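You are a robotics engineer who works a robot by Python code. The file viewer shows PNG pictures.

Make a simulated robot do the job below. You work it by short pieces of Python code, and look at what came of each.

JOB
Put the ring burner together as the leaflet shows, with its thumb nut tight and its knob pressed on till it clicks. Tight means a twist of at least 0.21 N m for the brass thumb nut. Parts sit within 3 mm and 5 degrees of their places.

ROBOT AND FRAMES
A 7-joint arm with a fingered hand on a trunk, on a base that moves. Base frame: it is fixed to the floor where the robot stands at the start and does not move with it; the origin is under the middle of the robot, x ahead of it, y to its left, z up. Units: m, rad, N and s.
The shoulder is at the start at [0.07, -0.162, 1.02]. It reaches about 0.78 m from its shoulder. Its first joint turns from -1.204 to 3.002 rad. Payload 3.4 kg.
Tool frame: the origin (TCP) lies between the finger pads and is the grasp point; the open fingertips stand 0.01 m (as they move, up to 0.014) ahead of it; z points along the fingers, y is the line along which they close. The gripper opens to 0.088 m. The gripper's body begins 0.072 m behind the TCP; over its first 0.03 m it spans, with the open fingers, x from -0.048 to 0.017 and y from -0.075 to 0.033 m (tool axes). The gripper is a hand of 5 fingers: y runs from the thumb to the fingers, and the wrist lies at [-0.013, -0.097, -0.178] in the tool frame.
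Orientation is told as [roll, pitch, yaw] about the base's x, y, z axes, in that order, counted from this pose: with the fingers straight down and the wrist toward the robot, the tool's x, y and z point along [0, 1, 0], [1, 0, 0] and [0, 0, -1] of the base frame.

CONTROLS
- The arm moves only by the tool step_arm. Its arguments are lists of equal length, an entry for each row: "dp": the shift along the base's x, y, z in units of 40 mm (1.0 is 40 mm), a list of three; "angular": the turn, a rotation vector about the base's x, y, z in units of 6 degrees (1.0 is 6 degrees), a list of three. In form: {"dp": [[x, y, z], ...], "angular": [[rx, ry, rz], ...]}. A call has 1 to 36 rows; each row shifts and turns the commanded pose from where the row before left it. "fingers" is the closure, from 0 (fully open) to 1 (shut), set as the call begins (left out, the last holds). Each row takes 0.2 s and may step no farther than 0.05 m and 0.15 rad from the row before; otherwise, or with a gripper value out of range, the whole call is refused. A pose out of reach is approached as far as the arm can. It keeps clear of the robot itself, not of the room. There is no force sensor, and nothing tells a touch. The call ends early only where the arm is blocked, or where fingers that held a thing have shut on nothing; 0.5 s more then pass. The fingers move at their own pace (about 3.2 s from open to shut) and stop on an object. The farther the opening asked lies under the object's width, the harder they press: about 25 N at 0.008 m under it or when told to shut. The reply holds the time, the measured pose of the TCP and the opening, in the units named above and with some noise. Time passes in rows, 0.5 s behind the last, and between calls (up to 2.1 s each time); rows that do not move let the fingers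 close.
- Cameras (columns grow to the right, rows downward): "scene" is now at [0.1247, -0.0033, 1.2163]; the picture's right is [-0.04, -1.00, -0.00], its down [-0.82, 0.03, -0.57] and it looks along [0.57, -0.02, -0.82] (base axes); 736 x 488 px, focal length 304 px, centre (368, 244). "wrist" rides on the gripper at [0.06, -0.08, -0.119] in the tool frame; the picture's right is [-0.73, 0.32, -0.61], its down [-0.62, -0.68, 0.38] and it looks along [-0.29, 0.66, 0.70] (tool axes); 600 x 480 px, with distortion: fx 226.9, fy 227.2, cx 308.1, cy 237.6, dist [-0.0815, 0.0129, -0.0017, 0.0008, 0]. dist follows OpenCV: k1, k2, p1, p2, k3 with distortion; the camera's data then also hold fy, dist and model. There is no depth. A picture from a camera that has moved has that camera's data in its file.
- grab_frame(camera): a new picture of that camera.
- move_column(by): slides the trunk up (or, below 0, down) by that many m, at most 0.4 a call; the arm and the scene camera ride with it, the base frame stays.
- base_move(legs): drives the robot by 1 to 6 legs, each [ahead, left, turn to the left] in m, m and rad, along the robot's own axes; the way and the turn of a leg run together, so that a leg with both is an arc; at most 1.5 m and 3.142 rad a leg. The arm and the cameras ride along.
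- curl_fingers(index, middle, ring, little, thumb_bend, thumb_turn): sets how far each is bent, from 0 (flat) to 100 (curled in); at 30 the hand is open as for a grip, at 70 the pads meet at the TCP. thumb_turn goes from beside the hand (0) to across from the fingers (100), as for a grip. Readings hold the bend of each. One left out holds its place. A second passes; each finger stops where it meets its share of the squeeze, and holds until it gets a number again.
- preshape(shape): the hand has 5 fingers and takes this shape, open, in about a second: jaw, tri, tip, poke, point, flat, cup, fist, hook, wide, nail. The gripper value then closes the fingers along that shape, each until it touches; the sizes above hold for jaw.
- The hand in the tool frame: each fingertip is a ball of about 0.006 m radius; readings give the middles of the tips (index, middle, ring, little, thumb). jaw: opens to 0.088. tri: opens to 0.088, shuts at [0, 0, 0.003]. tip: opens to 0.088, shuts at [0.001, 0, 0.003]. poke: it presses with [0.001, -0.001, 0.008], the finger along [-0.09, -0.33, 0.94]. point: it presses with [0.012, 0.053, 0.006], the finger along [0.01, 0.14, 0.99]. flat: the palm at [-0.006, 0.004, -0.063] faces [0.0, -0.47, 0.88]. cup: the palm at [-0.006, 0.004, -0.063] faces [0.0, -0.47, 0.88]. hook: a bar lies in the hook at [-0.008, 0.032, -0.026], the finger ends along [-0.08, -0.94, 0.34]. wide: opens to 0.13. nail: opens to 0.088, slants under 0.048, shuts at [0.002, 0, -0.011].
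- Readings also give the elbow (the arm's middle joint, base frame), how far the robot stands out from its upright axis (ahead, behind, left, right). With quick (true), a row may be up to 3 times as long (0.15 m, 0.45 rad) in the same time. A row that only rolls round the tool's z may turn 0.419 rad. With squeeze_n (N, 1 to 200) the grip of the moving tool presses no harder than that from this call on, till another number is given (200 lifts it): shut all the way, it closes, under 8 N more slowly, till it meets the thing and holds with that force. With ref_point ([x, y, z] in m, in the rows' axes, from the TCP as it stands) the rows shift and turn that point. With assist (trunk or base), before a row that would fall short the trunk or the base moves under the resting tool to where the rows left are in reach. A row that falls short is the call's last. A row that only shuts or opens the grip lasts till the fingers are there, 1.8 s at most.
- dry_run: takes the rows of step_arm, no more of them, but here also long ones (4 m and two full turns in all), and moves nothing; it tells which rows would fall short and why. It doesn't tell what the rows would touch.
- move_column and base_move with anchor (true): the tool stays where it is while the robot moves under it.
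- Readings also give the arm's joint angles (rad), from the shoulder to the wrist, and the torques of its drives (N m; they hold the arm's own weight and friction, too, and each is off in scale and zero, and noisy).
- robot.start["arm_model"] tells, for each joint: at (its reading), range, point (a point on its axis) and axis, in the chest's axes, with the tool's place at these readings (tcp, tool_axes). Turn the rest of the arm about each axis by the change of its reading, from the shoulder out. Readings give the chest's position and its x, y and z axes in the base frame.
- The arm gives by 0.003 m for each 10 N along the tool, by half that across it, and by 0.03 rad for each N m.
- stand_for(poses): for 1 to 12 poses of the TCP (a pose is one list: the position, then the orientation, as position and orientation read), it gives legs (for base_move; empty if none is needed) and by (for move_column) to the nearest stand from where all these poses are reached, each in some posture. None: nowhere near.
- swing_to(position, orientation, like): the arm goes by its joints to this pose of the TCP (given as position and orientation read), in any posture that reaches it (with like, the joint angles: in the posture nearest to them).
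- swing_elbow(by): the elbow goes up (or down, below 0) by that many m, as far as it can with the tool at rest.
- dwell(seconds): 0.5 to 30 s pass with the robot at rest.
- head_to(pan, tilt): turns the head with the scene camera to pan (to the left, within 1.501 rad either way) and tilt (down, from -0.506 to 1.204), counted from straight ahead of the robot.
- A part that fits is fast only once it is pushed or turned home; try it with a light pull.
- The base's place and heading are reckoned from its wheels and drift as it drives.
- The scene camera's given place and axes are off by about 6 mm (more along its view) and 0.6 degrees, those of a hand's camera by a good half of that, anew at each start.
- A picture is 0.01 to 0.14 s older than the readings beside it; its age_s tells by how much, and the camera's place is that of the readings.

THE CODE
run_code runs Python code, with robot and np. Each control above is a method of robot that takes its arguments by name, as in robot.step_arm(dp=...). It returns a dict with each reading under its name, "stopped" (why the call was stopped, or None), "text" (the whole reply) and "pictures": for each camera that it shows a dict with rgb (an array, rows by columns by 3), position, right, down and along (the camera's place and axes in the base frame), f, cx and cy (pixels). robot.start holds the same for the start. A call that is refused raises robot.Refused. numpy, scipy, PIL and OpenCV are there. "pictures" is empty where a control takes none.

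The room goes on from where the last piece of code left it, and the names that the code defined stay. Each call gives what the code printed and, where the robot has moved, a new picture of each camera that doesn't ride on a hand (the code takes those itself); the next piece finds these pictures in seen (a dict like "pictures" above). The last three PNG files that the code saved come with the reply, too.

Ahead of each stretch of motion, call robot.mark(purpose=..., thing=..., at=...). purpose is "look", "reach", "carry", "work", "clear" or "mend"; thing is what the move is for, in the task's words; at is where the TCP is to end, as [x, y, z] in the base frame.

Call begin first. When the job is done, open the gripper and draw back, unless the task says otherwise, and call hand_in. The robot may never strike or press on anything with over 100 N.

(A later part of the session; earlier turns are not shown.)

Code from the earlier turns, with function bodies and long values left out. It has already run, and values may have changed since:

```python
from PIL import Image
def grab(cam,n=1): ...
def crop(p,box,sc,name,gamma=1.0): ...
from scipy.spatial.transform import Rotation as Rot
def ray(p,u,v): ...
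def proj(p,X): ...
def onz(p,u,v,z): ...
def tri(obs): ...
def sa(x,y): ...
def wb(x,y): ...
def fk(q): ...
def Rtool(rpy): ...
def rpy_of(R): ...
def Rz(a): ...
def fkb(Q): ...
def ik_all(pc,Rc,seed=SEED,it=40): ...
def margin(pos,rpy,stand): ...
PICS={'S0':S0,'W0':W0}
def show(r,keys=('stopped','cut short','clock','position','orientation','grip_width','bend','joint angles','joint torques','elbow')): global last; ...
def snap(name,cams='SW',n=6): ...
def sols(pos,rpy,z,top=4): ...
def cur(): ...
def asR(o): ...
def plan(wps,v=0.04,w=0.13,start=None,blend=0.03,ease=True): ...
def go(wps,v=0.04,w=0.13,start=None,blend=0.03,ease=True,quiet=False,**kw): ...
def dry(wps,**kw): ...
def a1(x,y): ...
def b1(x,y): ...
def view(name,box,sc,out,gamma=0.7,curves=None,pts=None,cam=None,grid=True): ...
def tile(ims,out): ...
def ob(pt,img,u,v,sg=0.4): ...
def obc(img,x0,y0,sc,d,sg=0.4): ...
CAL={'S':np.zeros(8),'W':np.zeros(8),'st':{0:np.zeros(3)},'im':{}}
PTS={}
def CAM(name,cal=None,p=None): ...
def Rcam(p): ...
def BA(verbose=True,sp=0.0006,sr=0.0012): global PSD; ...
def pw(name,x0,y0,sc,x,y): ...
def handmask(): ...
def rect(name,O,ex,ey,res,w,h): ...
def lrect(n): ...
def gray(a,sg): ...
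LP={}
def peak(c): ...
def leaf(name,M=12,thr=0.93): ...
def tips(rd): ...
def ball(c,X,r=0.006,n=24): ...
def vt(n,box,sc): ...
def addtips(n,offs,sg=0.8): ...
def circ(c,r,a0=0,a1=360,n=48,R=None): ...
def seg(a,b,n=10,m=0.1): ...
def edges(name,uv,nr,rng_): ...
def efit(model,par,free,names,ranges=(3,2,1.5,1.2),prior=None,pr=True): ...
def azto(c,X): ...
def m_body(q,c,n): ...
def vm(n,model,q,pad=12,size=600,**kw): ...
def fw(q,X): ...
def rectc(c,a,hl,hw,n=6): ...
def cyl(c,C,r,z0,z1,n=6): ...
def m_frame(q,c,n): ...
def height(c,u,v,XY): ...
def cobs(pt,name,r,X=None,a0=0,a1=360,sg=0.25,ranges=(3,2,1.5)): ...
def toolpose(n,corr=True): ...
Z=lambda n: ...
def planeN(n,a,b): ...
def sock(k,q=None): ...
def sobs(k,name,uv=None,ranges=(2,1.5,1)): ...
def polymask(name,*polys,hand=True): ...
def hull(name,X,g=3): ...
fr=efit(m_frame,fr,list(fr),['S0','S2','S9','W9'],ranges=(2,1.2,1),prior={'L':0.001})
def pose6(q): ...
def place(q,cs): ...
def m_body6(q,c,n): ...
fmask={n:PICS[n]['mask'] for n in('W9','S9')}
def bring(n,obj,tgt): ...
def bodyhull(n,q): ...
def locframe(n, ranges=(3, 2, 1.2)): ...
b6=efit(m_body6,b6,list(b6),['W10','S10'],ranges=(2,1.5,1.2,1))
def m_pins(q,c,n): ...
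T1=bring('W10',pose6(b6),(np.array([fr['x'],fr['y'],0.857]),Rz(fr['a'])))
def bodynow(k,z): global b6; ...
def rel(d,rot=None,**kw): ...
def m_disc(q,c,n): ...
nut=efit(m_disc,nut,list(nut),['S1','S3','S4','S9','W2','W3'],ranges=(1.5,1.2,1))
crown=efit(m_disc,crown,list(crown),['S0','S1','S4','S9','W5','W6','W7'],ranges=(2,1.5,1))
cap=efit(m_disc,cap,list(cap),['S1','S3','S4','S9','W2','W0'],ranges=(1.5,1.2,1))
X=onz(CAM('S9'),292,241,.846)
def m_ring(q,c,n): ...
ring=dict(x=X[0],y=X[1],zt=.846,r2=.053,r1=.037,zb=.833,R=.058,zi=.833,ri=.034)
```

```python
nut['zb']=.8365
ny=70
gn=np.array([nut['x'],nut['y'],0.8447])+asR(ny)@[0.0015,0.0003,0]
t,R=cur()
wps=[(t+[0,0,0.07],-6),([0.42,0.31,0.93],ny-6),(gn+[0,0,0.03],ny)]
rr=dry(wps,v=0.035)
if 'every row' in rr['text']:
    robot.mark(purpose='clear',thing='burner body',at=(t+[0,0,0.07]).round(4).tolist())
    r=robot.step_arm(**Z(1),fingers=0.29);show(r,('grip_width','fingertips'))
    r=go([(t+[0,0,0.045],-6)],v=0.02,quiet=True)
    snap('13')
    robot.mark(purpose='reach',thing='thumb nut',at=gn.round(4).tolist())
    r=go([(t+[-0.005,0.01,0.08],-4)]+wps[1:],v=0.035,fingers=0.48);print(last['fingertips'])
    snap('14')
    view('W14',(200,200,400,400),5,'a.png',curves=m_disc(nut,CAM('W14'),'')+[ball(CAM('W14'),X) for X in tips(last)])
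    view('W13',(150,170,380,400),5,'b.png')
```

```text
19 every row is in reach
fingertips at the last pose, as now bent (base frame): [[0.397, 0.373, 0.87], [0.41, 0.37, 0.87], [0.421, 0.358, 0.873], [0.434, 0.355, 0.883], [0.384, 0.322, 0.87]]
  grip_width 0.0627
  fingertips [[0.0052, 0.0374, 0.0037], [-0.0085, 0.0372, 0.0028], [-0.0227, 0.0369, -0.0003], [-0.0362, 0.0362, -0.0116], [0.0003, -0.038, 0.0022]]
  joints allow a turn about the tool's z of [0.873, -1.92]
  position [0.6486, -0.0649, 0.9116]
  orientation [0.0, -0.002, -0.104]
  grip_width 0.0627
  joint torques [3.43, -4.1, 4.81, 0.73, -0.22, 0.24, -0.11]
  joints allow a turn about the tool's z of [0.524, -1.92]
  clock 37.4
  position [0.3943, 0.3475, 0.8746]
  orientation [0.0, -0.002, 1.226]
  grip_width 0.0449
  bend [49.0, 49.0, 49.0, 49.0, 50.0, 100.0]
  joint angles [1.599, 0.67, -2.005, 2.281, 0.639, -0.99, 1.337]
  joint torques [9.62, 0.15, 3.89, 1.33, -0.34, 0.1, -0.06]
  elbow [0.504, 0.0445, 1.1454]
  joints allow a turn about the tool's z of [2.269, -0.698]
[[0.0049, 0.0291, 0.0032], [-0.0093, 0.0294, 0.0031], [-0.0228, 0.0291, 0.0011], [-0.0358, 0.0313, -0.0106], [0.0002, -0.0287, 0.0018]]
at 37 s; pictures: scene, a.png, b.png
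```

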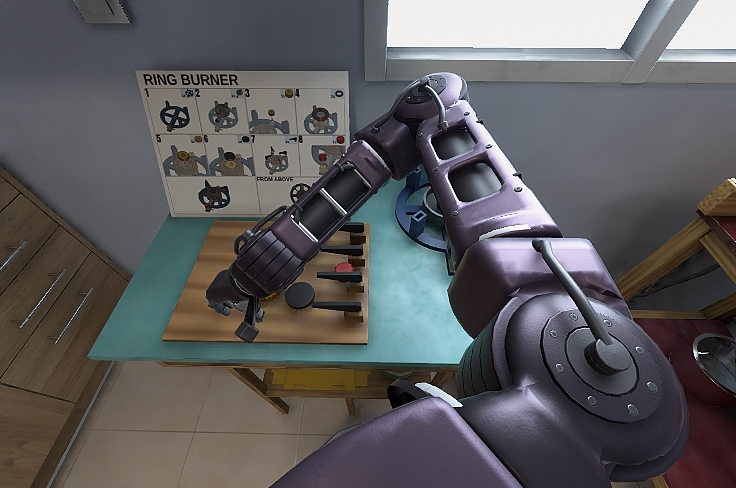

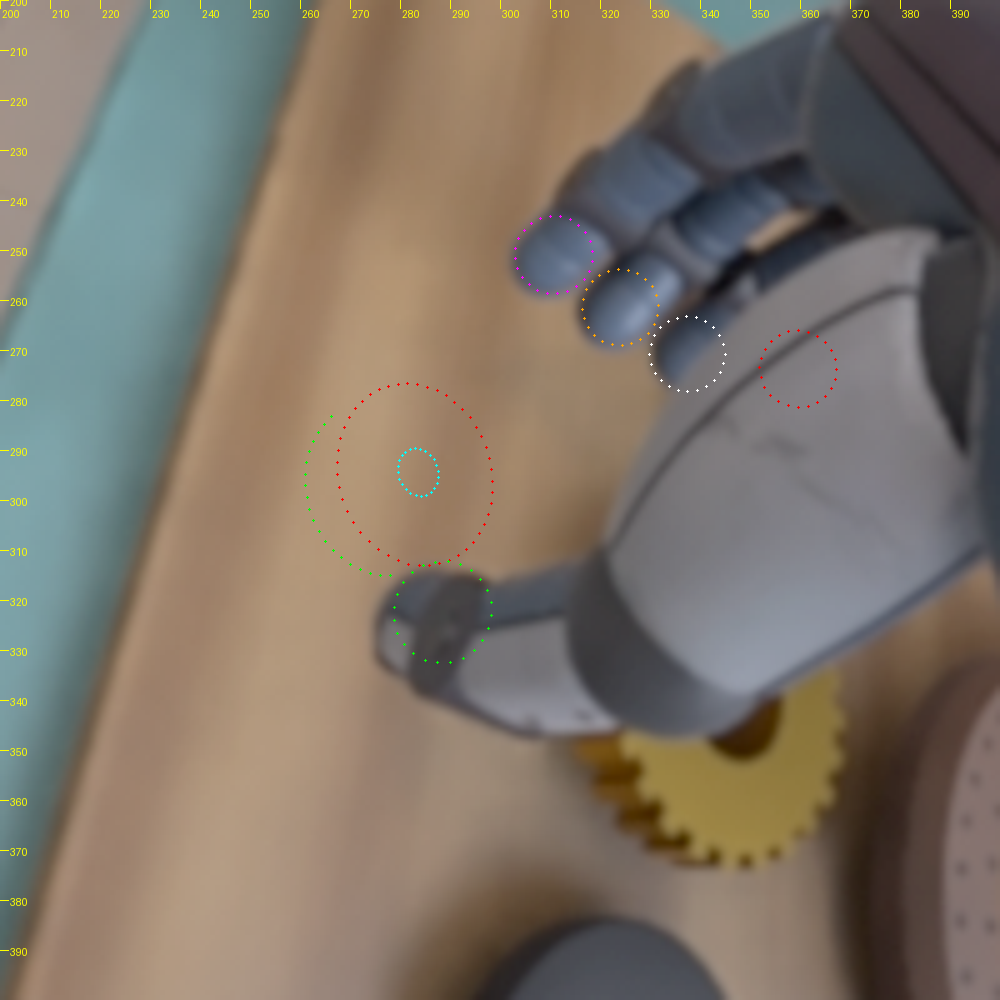

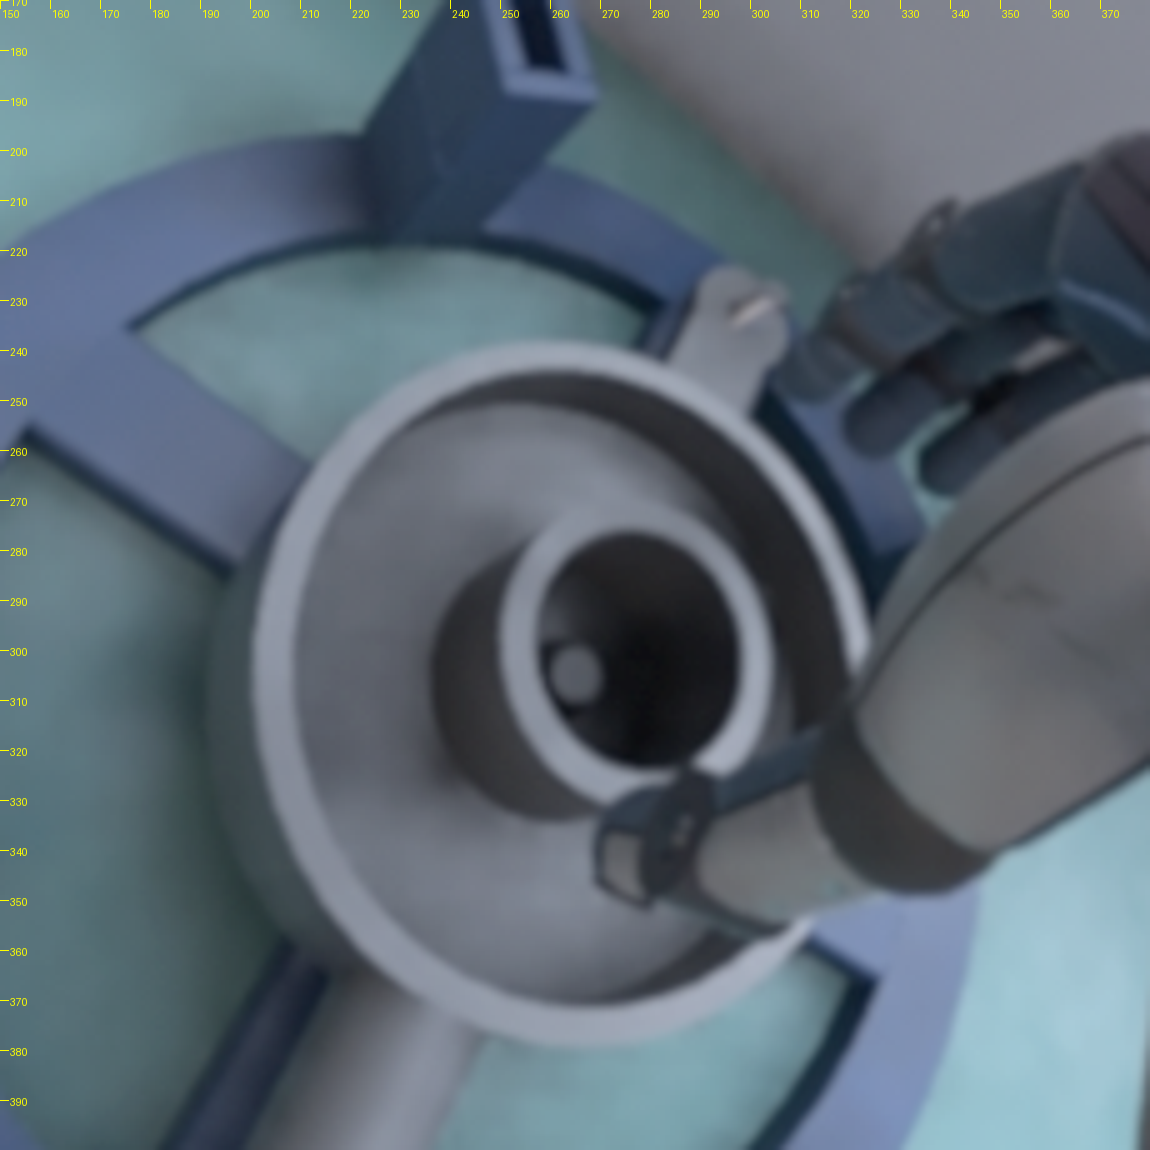

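```python
view('W14',(0,0,600,480),2,'a.png',0.6)
tile([view('S13',(80,200,400,380),3,None),view('S14',(80,200,400,380),3,None)],'b.png')
view('S14',(170,240,330,360),8,'c.png')
```

```text
at 37 s; pictures: a.png, b.png, c.png
```

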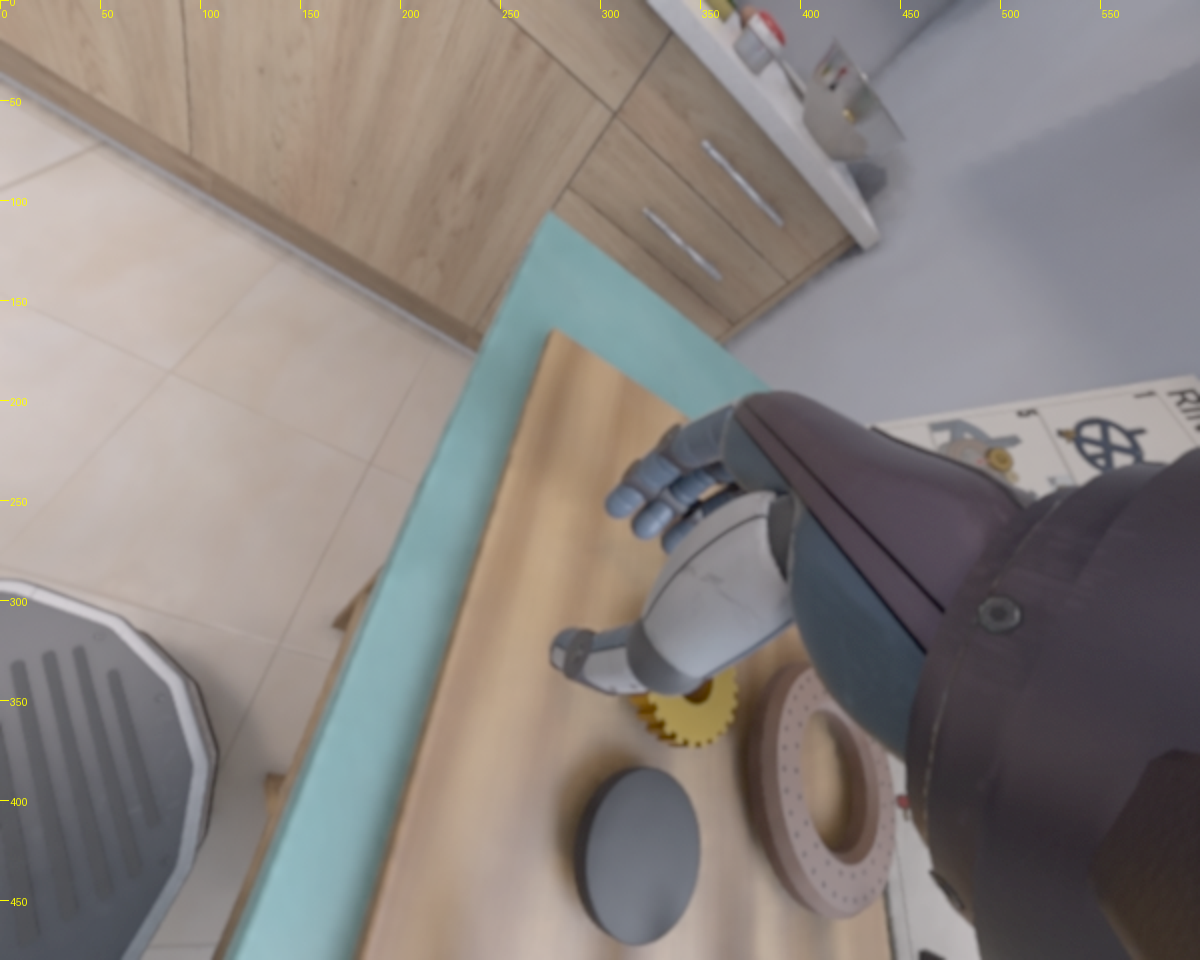

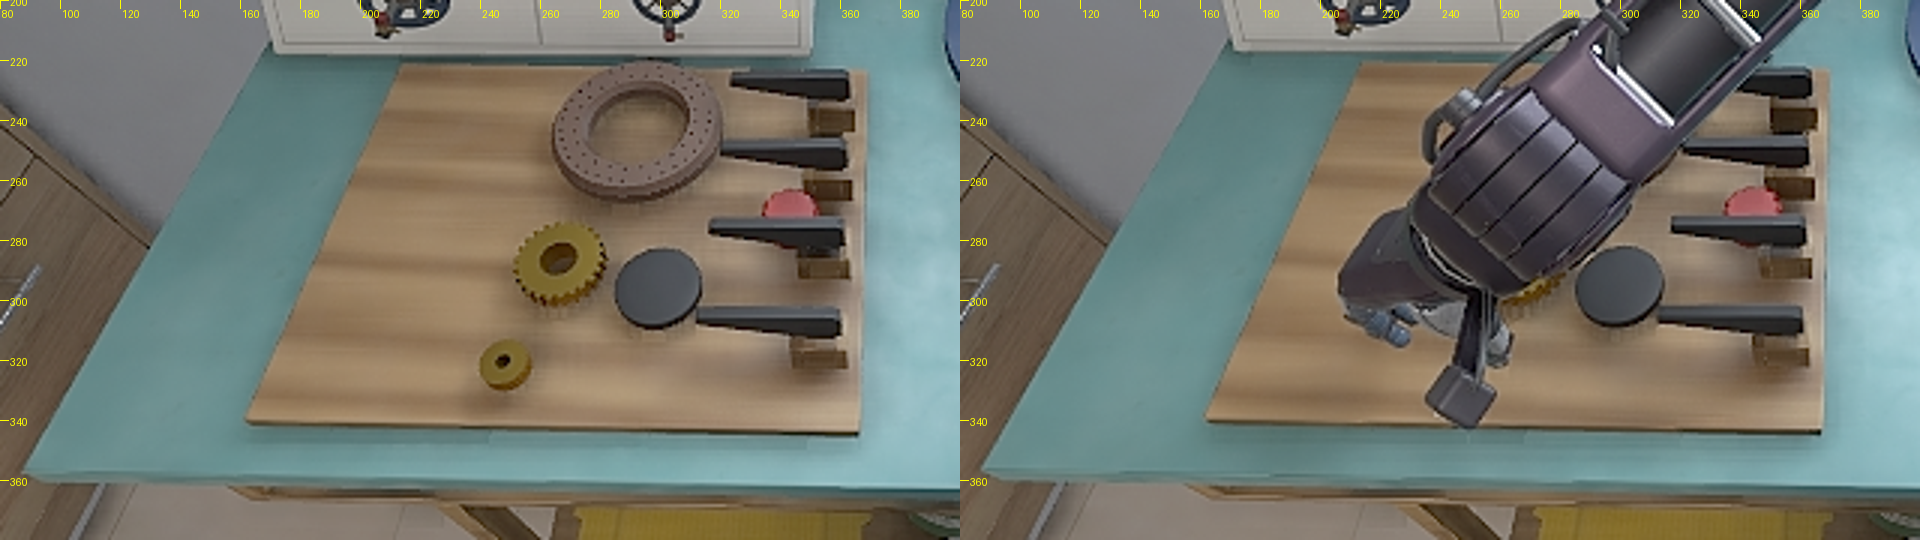

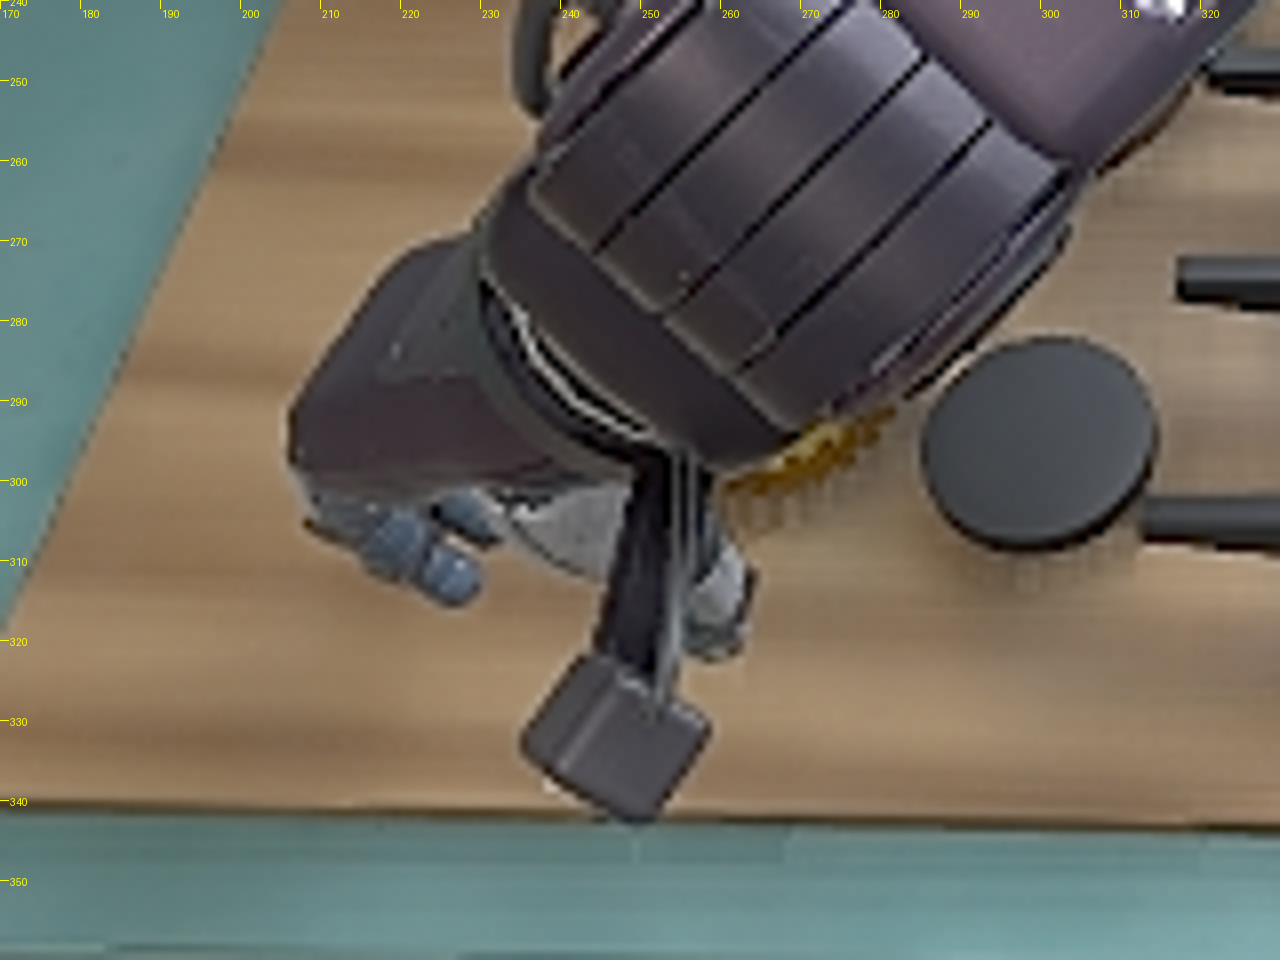

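```python
def top(n,z=.838): return Image.fromarray((255*(rect(n,np.array([0.70,0.65,z]),np.array([0,-1.,0]),np.array([-1.,0,0]),0.0007,800,560)[0]/255.)**0.7).astype(np.uint8))
tile([top('W14'),top('S14')],'a.png')
view('S14',(0,0,736,488),2,'b.png',0.55)
view('W14',(300,200,420,350),8,'c.png',0.7)
```

```text
at 37 s; pictures: a.png, b.png, c.png
```

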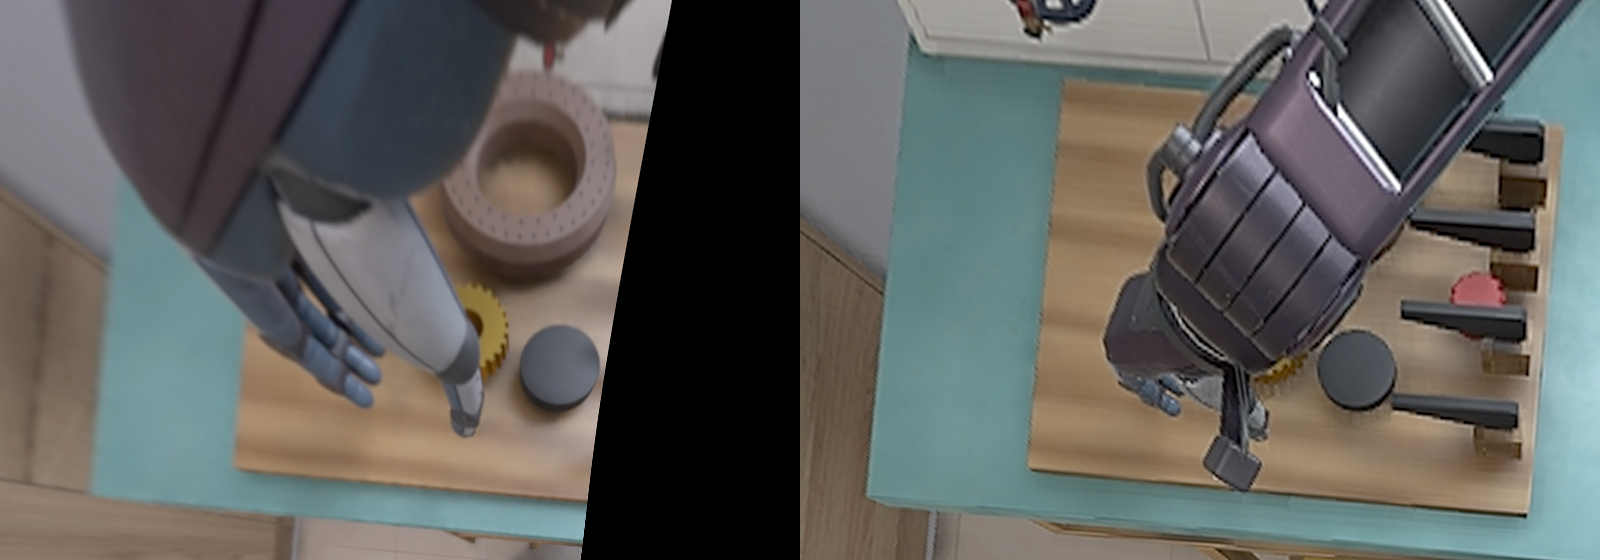

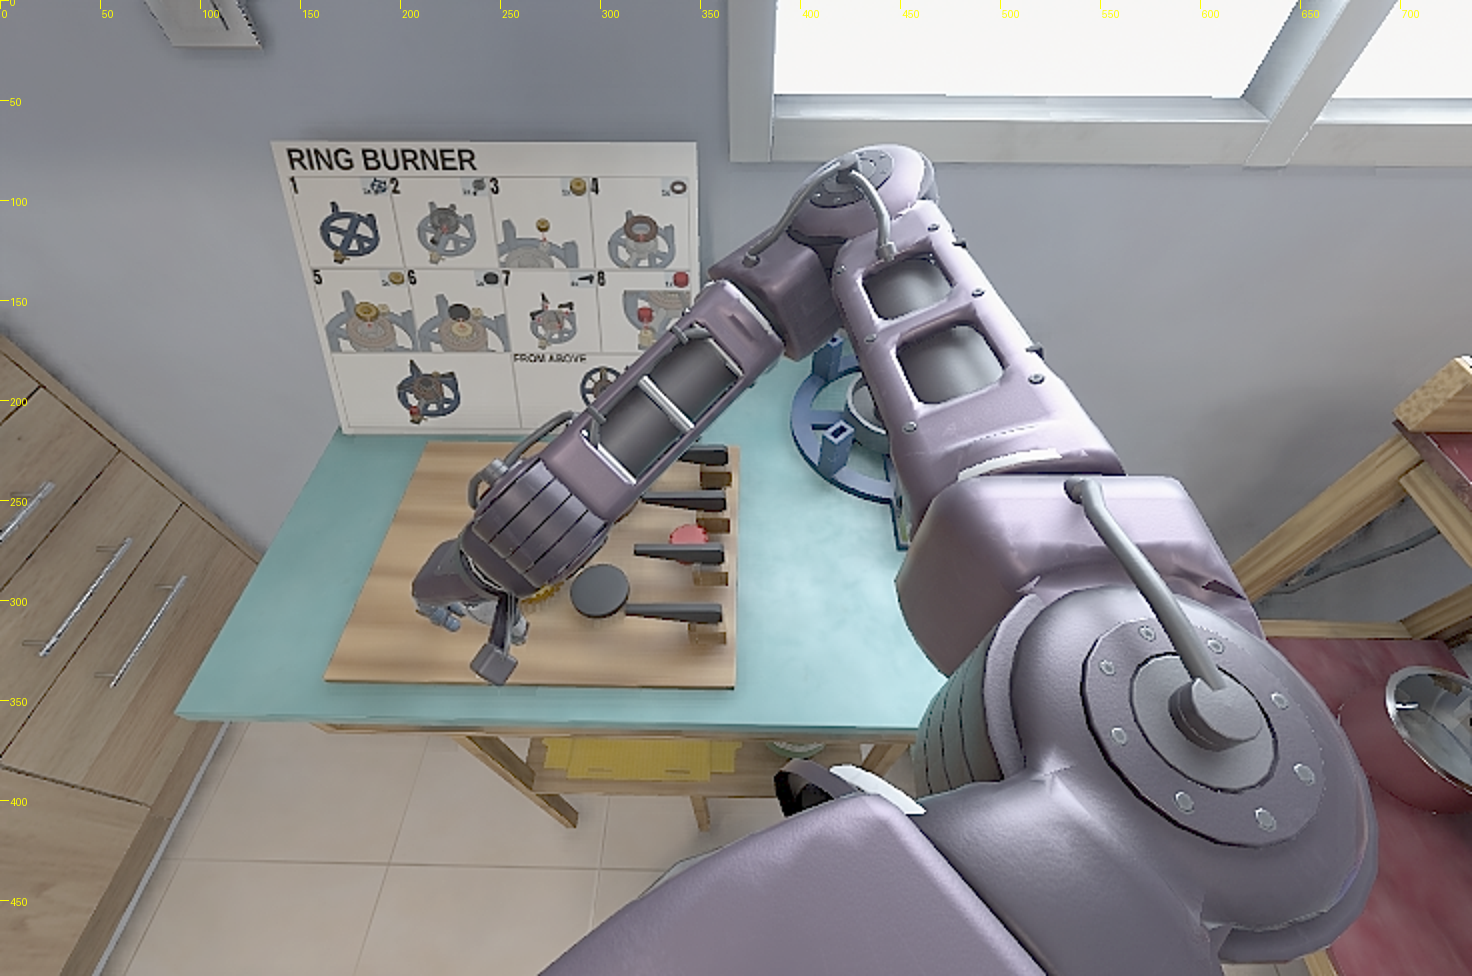

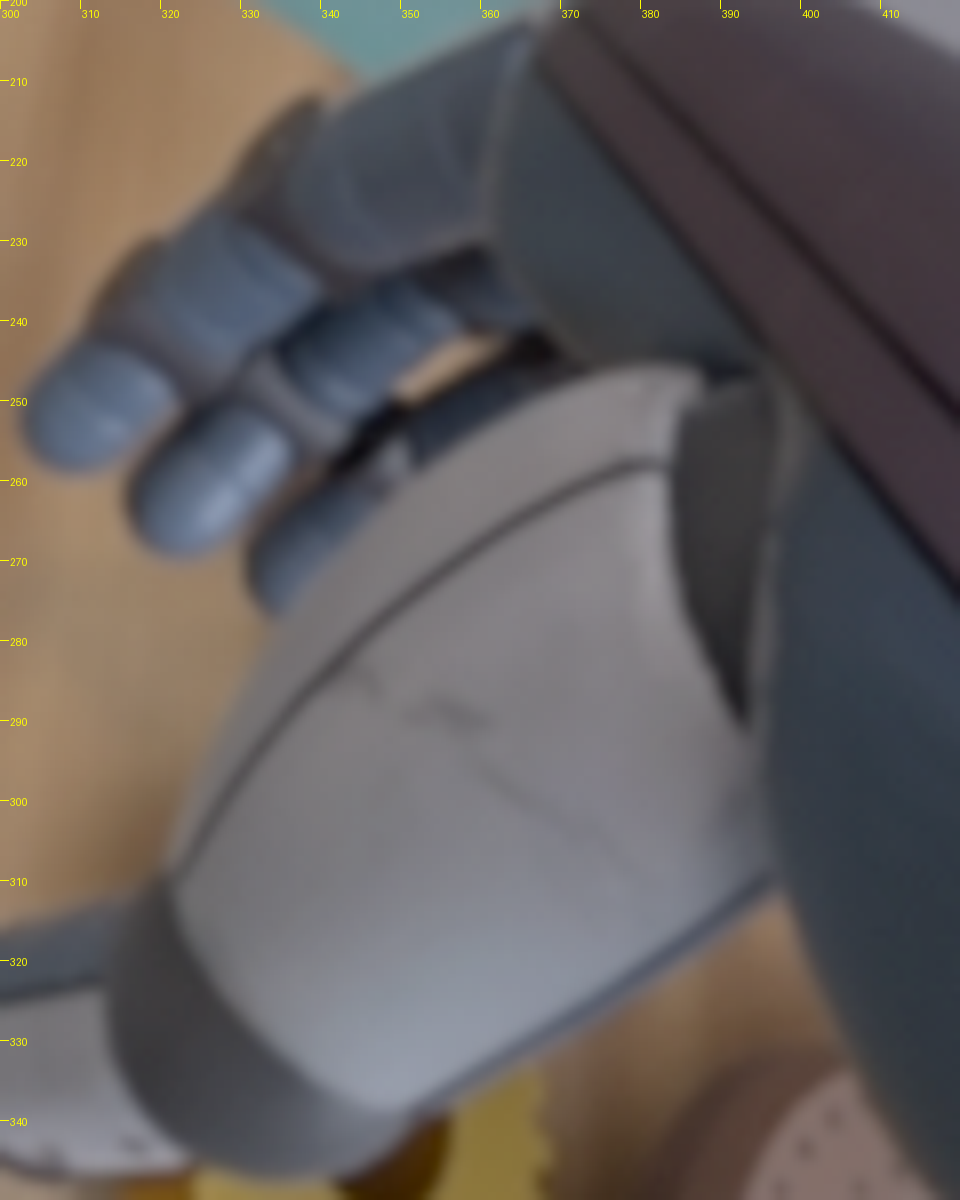

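```python
robot.mark(purpose='look',thing='thumb nut',at=[0.47,0.35,0.93])
r=go([([0.47,0.35,0.93],35)],v=0.025)
snap('15')
view('W15',(0,0,600,480),2,'a.png',0.6)
```

```text
clock 39.1
  position [0.469, 0.3491, 0.9299]
  orientation [0.002, 0.003, 0.611]
  grip_width 0.0449
  bend [49.0, 49.0, 49.0, 49.0, 50.0, 100.0]
  joint angles [1.803, 0.613, -2.007, 2.171, 0.878, -1.258, 1.747]
  joint torques [11.16, -0.24, 4.34, 0.29, -0.29, -0.15, -0.1]
  elbow [0.4999, 0.0608, 1.199]
  joints allow a turn about the tool's z of [1.92, -0.873]
at 39 s; pictures: scene, a.png
```

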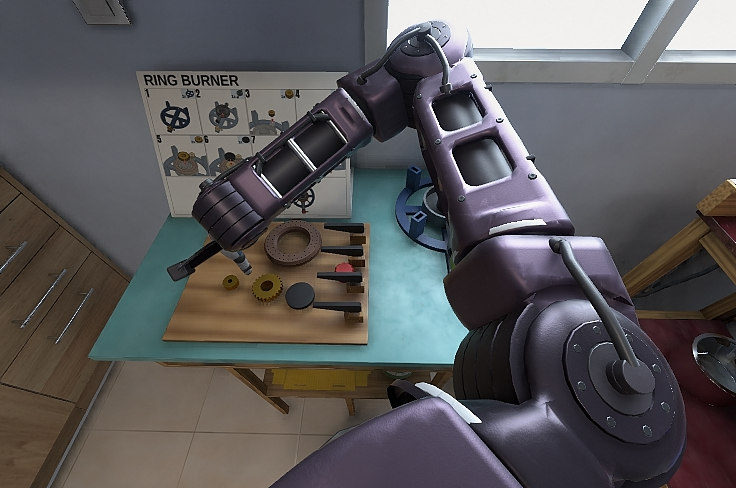

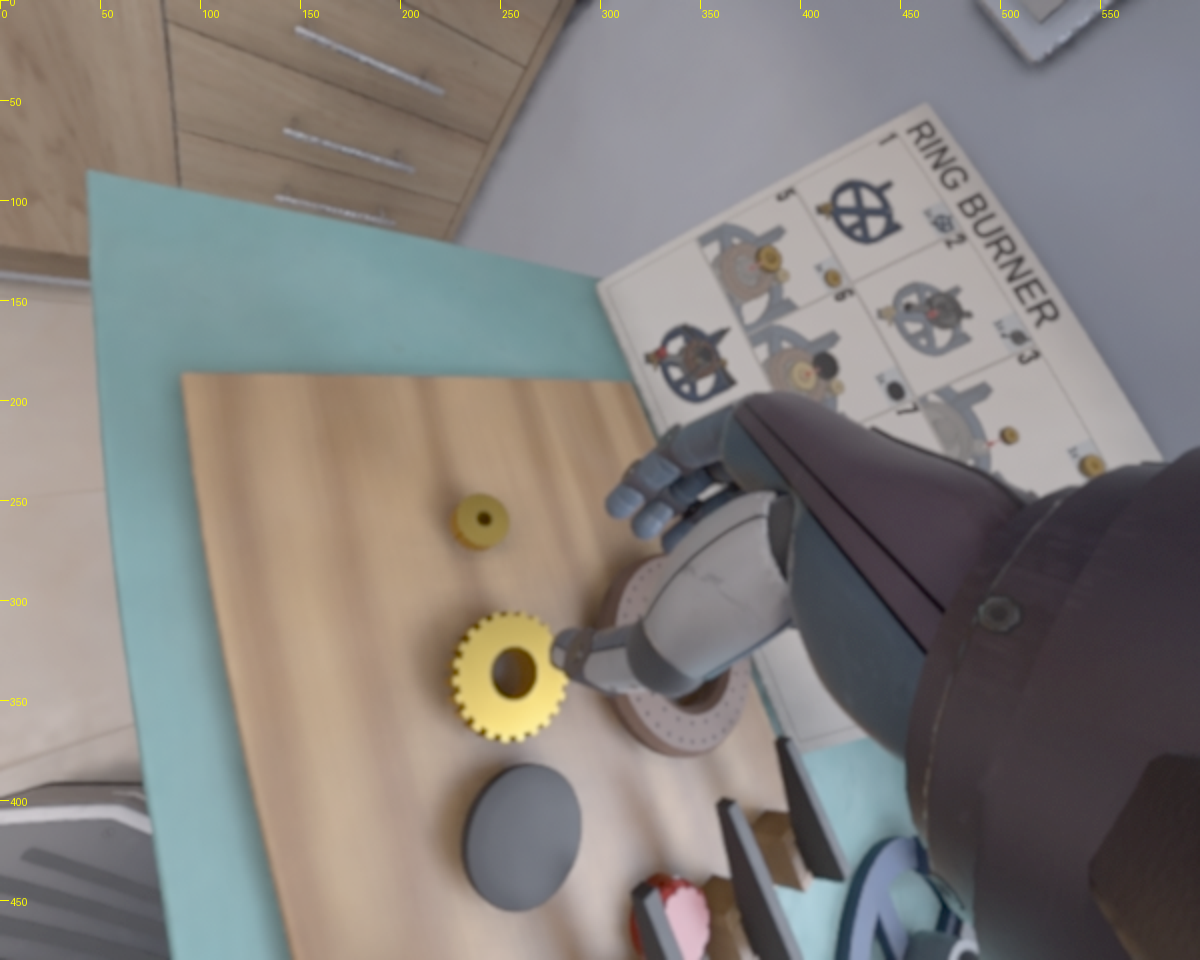

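```python
LP={k.replace('_L','_M'):v for k,v in LP.items()}
for n in ['S9','S13','S14','S15','W15']: leaf(n)
obc('W15',0,0,2,{'nut2':(484,519)},0.4);obc('W15',0,0,2,{'bFL':(182,373),'tFL':(88,171)},0.7)
obc('W14',0,0,2,{'bFL':(554,328),'tFL':(551,210),'cab':(616,114)},0.7)
X=onz(CAM('W15'),242,259.5,.8468);print(X)
for n in ['W15','S15']: cobs('nut2',n,.0038,X=X,ranges=(1.5,1,1))
for n in ['W15','S15','S13']: cobs('crown',n,.0116,ranges=(2,1.5,1))
for n in ['W14','W15','S13','S14','S15']:
    a=azto(CAM(n),PTS['cap']);cobs('cap',n,.0272,a0=a+80,a1=a+280,ranges=(3,2,1.5,1) if n[0]=='W' else (1.5,1),sg=.4)
for k in ['sFL','sNL','sNR']: sobs(k,'W13',None,(3,2,1.5));sobs(k,'S13',None,(1.5,1))
for k in ['sFL','sNL']: sobs(k,'S15',None,(1.5,1))
addtips('W14',{0:(-.4,.4),1:(-.5,.6)},1.0)
BA(sp=.0007,sr=.002)
nut.update(x=PTS['nut2'][0],y=PTS['nut2'][1]);nut=efit(m_disc,nut,list(nut),['S15','W15'],ranges=(1.5,1.2,1))
tile([vm(n,m_disc,nut,size=500) for n in ['S15','W15']],'a.png')
for n in ['W13','W14','W15']:print(n,CAL['im'][n])
```

```text
S9 [('0', 1.0), ('1', 1.0), ('2', 1.0), ('3', 1.0), ('4', 1.0), ('5', 1.0), ('6', 1.0), ('7', 1.0), ('8', 0.99), ('9', 0.99), ('10', 0.99), ('11', 1.0), ('12', 1.0), ('13', 0.93), ('14', 0.99), ('15', 0.99), ('16', 0.99), ('17', 0.99)]
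S13 [('0', 1.0), ('1', 1.0), ('2', 1.0), ('3', 1.0), ('4', 1.0), ('5', 1.0), ('6', 0.99), ('7', 1.0), ('8', 1.0), ('9', 0.99), ('10', 1.0), ('11', 1.0), ('12', 0.99), ('13', 0.93), ('14', 0.99), ('15', 0.99), ('16', 0.99), ('17', 0.99)]
S14 [('1', 1.0), ('2', 1.0), ('3', 1.0), ('4', 1.0), ('6', 1.0), ('7', 1.0), ('8', 1.0), ('9', 0.99), ('10', 1.0), ('11', 1.0), ('12', 0.99), ('13', 0.93), ('14', 0.98), ('15', 0.99), ('16', 0.99), ('17', 0.99)]
S15 [('4', 1.0), ('6', 1.0), ('7', 1.0), ('10', 1.0), ('11', 1.0), ('12', 0.97), ('14', 0.99), ('15', 0.99), ('16', 0.99)]
W15 [('4', 1.0), ('6', 0.99), ('10', 1.0), ('11', 1.0), ('14', 0.99), ('15', 0.99)]
[0.4764 0.3939 0.8468]
nut2 W15 [0.4766 0.3939 0.0037]
nut2 S15 [0.477  0.3943 0.004 ]
crown W15 [0.4598 0.3214 0.0114]
crown S15 [0.46   0.322  0.0116]
crown S13 [0.46   0.3222 0.0117]
cap W14 [0.4411 0.2593 0.0273]
cap W15 [0.4397 0.2578 0.0271]
cap S13 [0.44   0.2602 0.0271]
cap S14 [0.4399 0.2601 0.0272]
cap S15 [0.4401 0.2603 0.027 ]
sFL W13 [ 0.7307 -0.002   0.0091  0.0042  0.0142  0.0093]
sFL S13 [ 0.7313 -0.0005  0.0094  0.0042  0.0149  0.0098]
sNL W13 [0.5797 0.0148 0.0094 0.0045 0.0137 0.0092]
sNL S13 [0.5799 0.0158 0.0095 0.0044 0.0142 0.0093]
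sNR W13 [ 0.5641 -0.1367  0.0092  0.0042  0.0144  0.0093]
sNR S13 [ 0.5637 -0.1358  0.0096  0.0044  0.014   0.0094]
sFL S15 [ 0.7311 -0.0005  0.0094  0.0042  0.0147  0.0096]
sNL S15 [0.5797 0.0158 0.0095 0.0045 0.0143 0.0094]
S [ 0.0006  0.0073 -0.0059 -0.0095  0.0025  0.0013 -0.0274 -0.0764] [0.0008 0.0008 0.0006 0.0014 0.0012 0.0012]
W [-0.0007 -0.0024 -0.002   0.0034  0.0007  0.0061 -0.1085  0.2692] [0.0004 0.0004 0.0005 0.0016 0.0015 0.0014]
st {0: array([0.0014, 0.0023, 0.0093])} rms 0.37 prior rms 0.45
crown [0.46   0.3221 0.8489] [0.0003 0.0003 0.0005]
hub [0.5209 0.4147 0.8698] [0.0004 0.0003 0.0005]
tab [0.6212 0.4056 0.8371] [0.0007 0.0004 0.0007]
cap [0.4391 0.2598 0.8432] [0.0004 0.0003 0.0006]
bFR [0.3442 0.1412 0.8278] [0.0006 0.0005 0.0011]
nut [0.3941 0.3465 0.8468] [0.0004 0.0003 0.0006]
bFL [0.3769 0.497  0.8294] [0.0005 0.0007 0.001 ]
tFL [0.3598 0.6197 0.8192] [0.0007 0.0012 0.0012]
f1 [0.3456 0.7908 0.0157] [0.0055 0.0104 0.0241]
f2 [-0.0419  0.8187  0.0417] [0.0041 0.017  0.04  ]
cab [0.4494 1.1699 0.7338] [0.0026 0.0064 0.0036]
sFL [ 0.7314 -0.0008  0.8875] [0.0013 0.0006 0.0011]
sNL [0.5798 0.0156 0.8876] [0.0006 0.0005 0.0007]
sNR [ 0.5639 -0.1363  0.8873] [0.0006 0.0007 0.0008]
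nut2 [0.4767 0.3943 0.847 ] [0.0013 0.0007 0.0024]
{'x': '0.4767(0.4)', 'y': '0.3943(0.2)', 'zt': '0.8467(0.7)', 'zb': '0.8363(0.8)', 'r': '0.0138(0.1)', 'rh': '0.0037(0.1)'} n 188 mad 0.12
W13 [-0.0002  0.0006  0.0002  0.0006 -0.0001  0.    ]
W14 [ 0.      0.0002 -0.0004 -0.0008  0.0005 -0.0008]
W15 [ 0.0005  0.0002 -0.0007  0.0013  0.0003 -0.0012]
at 39 s; pictures: a.png
```

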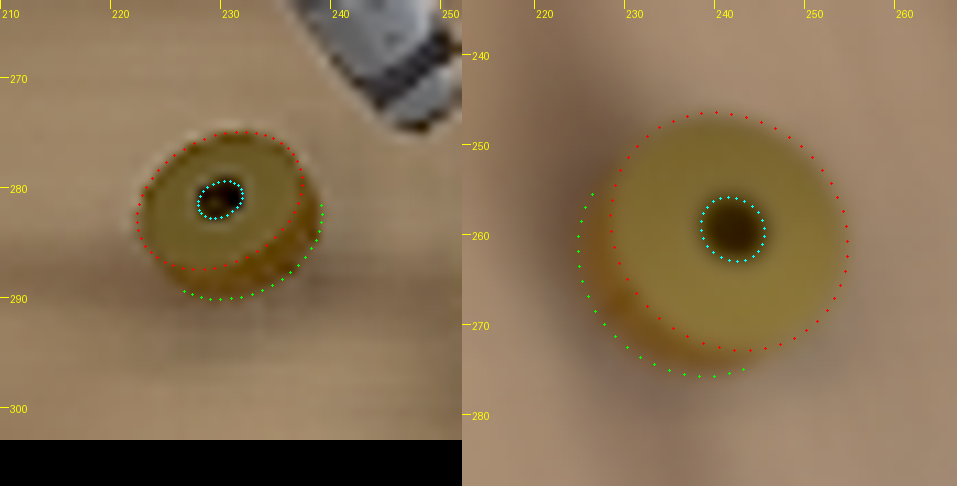

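```python
ny=40
def gpos(q,z,yaw,off): return np.array([q['x'],q['y'],z])+asR(yaw)@np.array(off)
gn=gpos(nut,0.8445,ny,[0.0015,0,0])
robot.mark(purpose='reach',thing='thumb nut',at=gn.round(4).tolist())
r=go([(gn+[0,0,0.028],ny)],v=0.022,start=toolpose('W15'),quiet=True)
snap('16','W')
HANDPOLY=np.array([(300,248),(312,226),(335,206),(365,192),(395,190),(440,208),(520,243),(600,218),(600,480),(470,480),(448,400),(425,365),(392,325),(345,352),(300,352),(272,335),(273,315),(288,308),(316,305),(328,275),(304,264)])
n2=efit(m_disc,nut,['x','y'],['W16'],ranges=(4,3,2,1.2))
vm('W16',m_disc,n2,pad=40).save('a.png')
uv=proj(CAM('W16'),[n2['x']+.008,n2['y'],n2['zt']])[0].astype(int);col=PICS['W16']['rgb'][uv[1],uv[0]].astype(float);print(col)
if np.hypot(n2['x']-nut['x'],n2['y']-nut['y'])<0.003 and col[2]/col[1]<0.55:
    gn=gpos(n2,0.8445,ny,[0.0015,0,0])
    r=go([(gn,ny)],v=0.012,start=toolpose('W16'),quiet=True)
    snap('17','W');print(toolpose('W17')[0],gn)
    n3=efit(m_disc,n2,['x','y'],['W17'],ranges=(3,2,1.2))
    vm('W17',lambda q,c,n:m_disc(q,c,n)+[ball(c,X) for X in tips(last)],n3,pad=20,size=900).save('b.png')
```

```text
position [0.476, 0.3961, 0.8722]
  orientation [-0.003, 0.008, 0.698]
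  grip_width 0.0449
  joint torques [11.33, -0.02, 4.21, 0.74, -0.42, -0.02, -0.05]
  joints allow a turn about the tool's z of [1.745, -0.873]
{'x': '0.4772(0.1)', 'y': '0.3943(0.1)'} n 86 mad 0.08
[106.  85.  32.]
  position [0.476, 0.3969, 0.8434]
  orientation [0.003, 0.0, 0.7]
  grip_width 0.0449
  joint torques [11.52, -0.08, 4.12, 0.61, -0.41, -0.04, -0.04]
  joints allow a turn about the tool's z of [1.745, -0.873]
[0.4755 0.3953 0.8441] [0.4762 0.3954 0.8445]
{'x': '0.4762(0.1)', 'y': '0.3938(0.1)'} n 76 mad 0.18
at 42 s; pictures: scene, a.png, b.png
```

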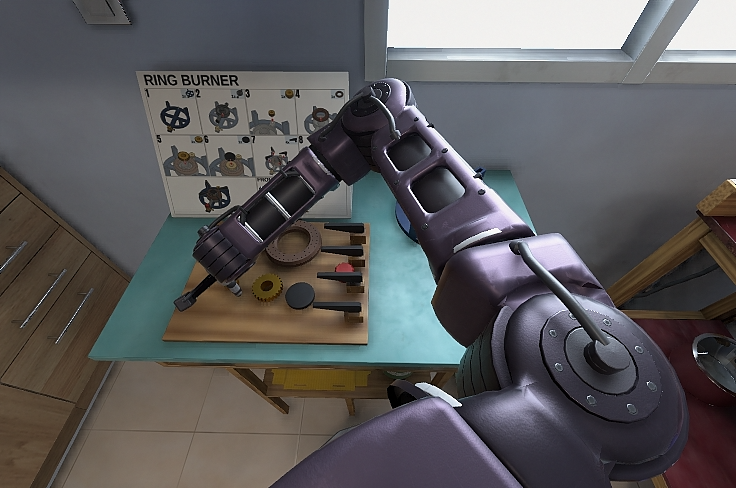

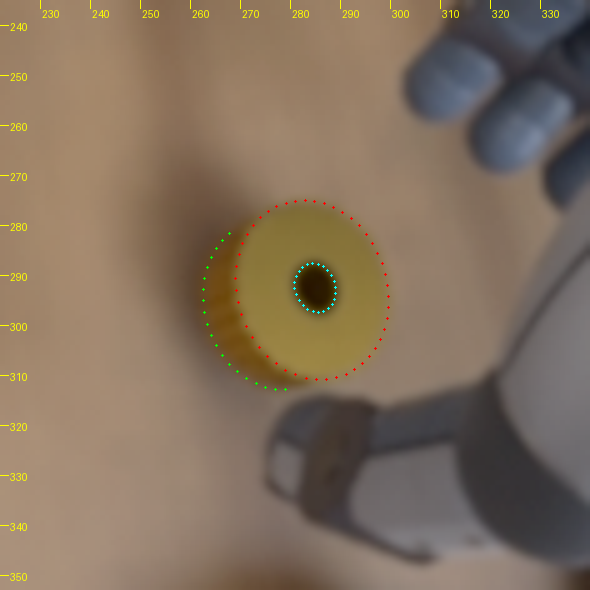

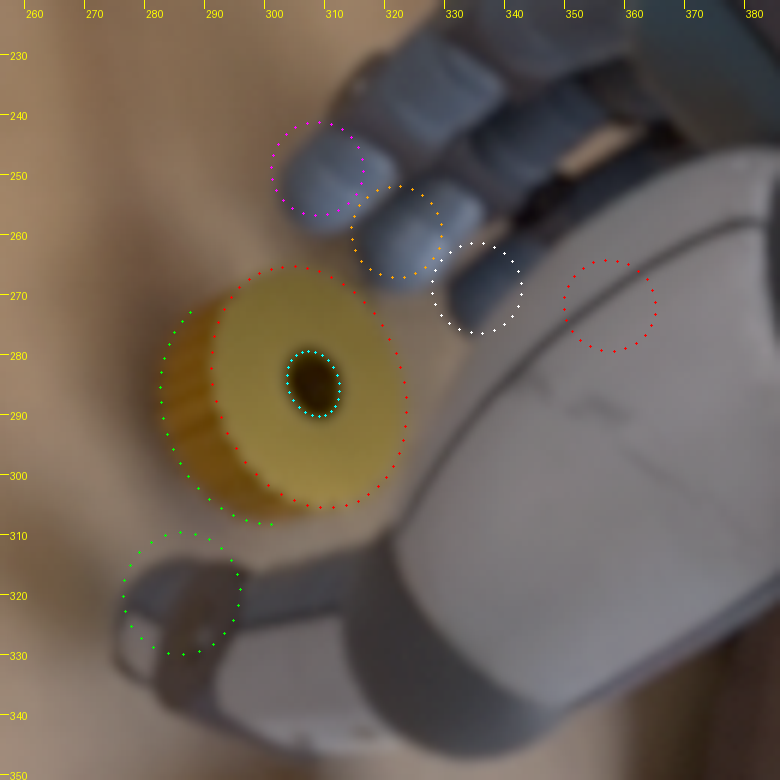

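```python
r=robot.step_arm(**Z(1),fingers=1.0,squeeze_n=15);show(r,('grip_width','fingertips','bend','clock'))
snap('18','W')
def tipsw(n): t,R=toolpose(n);return t+np.array(PICS[n]['rd']['fingertips'])@R.T
def m_nut6(q,c,n):
    a=azto(c,[q['x'],q['y']])
    return place(q,[circ([0,0,0],.0140),circ([0,0,-.0103],.0140,a-75,a+75,24),circ([0,0,0],.0037,n=24)])
n6=dict(x=n3['x'],y=n3['y'],z=.8468,rx=0,ry=0,a=0)
vm('W18',lambda q,c,n:m_nut6(q,c,n)+[ball(c,X) for X in tipsw(n)],n6,pad=20,size=900).save('b.png')
```

```text
clock 43.5
  grip_width 0.0194
  bend [63.0, 62.0, 67.0, 67.0, 58.0, 100.0]
  fingertips [[0.0054, 0.0141, 0.0024], [-0.0086, 0.0152, 0.0032], [-0.0231, 0.009, 0.0], [-0.0361, 0.0106, -0.0101], [0.0008, -0.0169, 0.0023]]
  joints allow a turn about the tool's z of [1.745, -0.873]
at 44 s; pictures: scene, b.png
```

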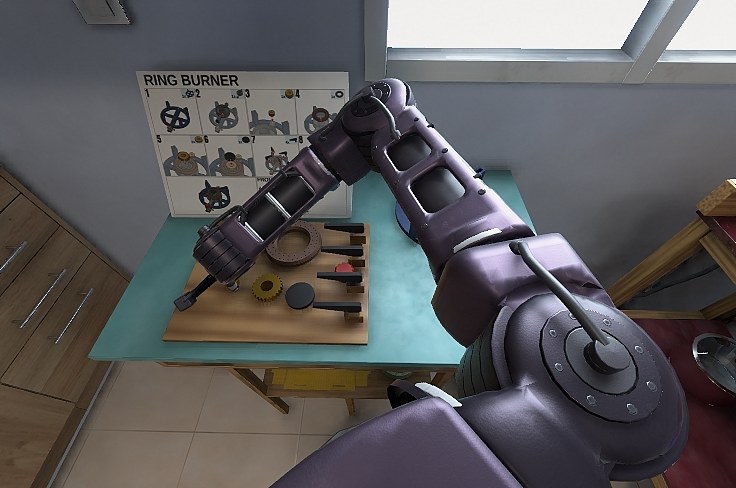

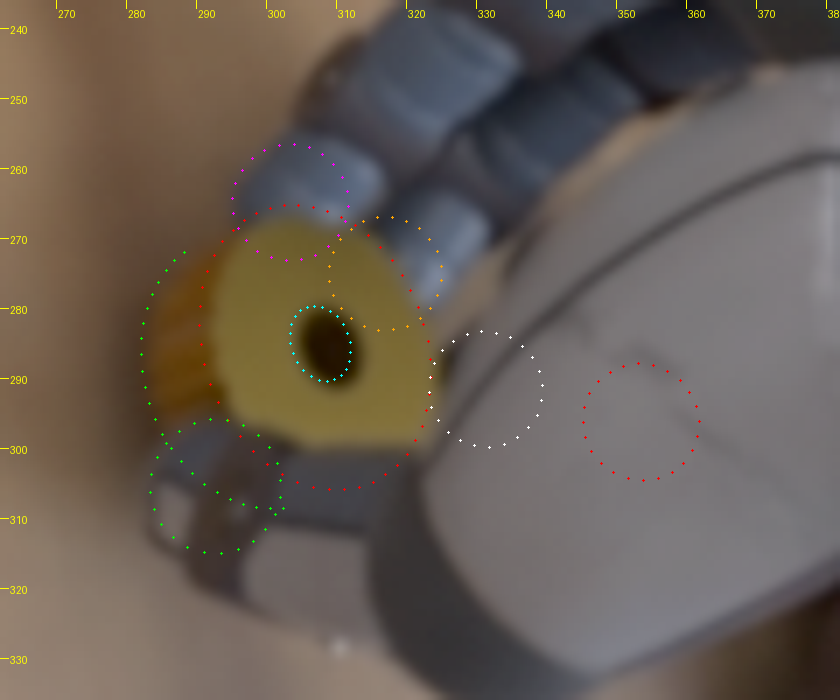

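```python
for n in ['W13','S13']: bodyhull(n,b6)
PICS['W9']['mask']=fmask['W9'];PICS['S9']['mask']=fmask['S9']
fr=efit(m_frame,fr,[k for k in fr if k not in('L','rst','rpin')],['S0','S2','S9','W9','W13','S13'],ranges=(1.5,1.2,1))
stud=fw(fr,[.1007,0,.854]);print(stud)
t,R=toolpose('W18')
sy=58
hn=np.r_[stud[:2],0.890]+asR(sy)@[0.002,0.0005,0]
wps=[(t+[0,0,0.07],ny),([0.57,0.10,0.94],50),(hn+[-0.005,0,0.04],sy),(hn,sy)]
rr=dry(wps,v=0.035)
if 'every row' in rr['text']:
    robot.mark(purpose='carry',thing='thumb nut',at=(hn-[0,0,0.025]).round(4).tolist())
    r=go(wps,v=0.035,blend=0.025,start=(t,R));print(last['fingertips'])
    snap('19')
    view('W19',(100,130,480,480),3,'a.png',curves=m_frame(fr,CAM('W19'),''))
    tile([view('W19',(250,240,350,340),9,None,curves=m_pins(0,0,0)),view('S19',(400,120,500,220),9,None,curves=m_pins(0,0,0))],'b.png')
```

```text
{'x': '0.6477(0.1)', 'y': '-0.0686(0.1)', 'a': '-0.1067(0.4)', 'z0': '0.8312(0.1)', 'Ro': '0.1198(0.1)', 'Ri': '0.0976(0.1)', 'hw': '0.0152(0.1)', 'hx': '0.0113(0.2)', 'rp': '0.1078(0.1)', 'zp': '0.8874(0.1)', 'sl': '0.0093(0.1)', 'sw': '0.0044(0.1)', 'pl': '0.0143(0.1)', 'pw': '0.0093(0.1)'} n 1598 mad 0.13
[ 0.7478 -0.0793  0.854 ]
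21 every row is in reach
fingertips at the last pose, as now bent (base frame): [[0.749, -0.064, 0.888], [0.761, -0.071, 0.888], [0.77, -0.083, 0.891], [0.782, -0.088, 0.901], [0.736, -0.092, 0.889]]
  clock 49.2
  position [0.7447, -0.0772, 0.8897]
  orientation [-0.001, -0.001, 1.014]
  grip_width 0.0185
  bend [63.0, 63.0, 68.0, 68.0, 58.0, 100.0]
  joint angles [1.555, 1.292, -1.995, 0.733, 2.552, -1.005, -1.299]
  joint torques [7.67, 0.45, 3.09, -0.74, 0.52, 0.13, -0.08]
  elbow [0.4498, -0.1364, 1.1363]
  joints allow a turn about the tool's z of [0.524, -0.175]
[[0.0054, 0.0141, 0.0024], [-0.0095, 0.0141, 0.0035], [-0.0231, 0.009, 0.0], [-0.0362, 0.0099, -0.01], [0.0022, -0.0161, 0.0015]]
at 49 s; pictures: scene, a.png, b.png
```

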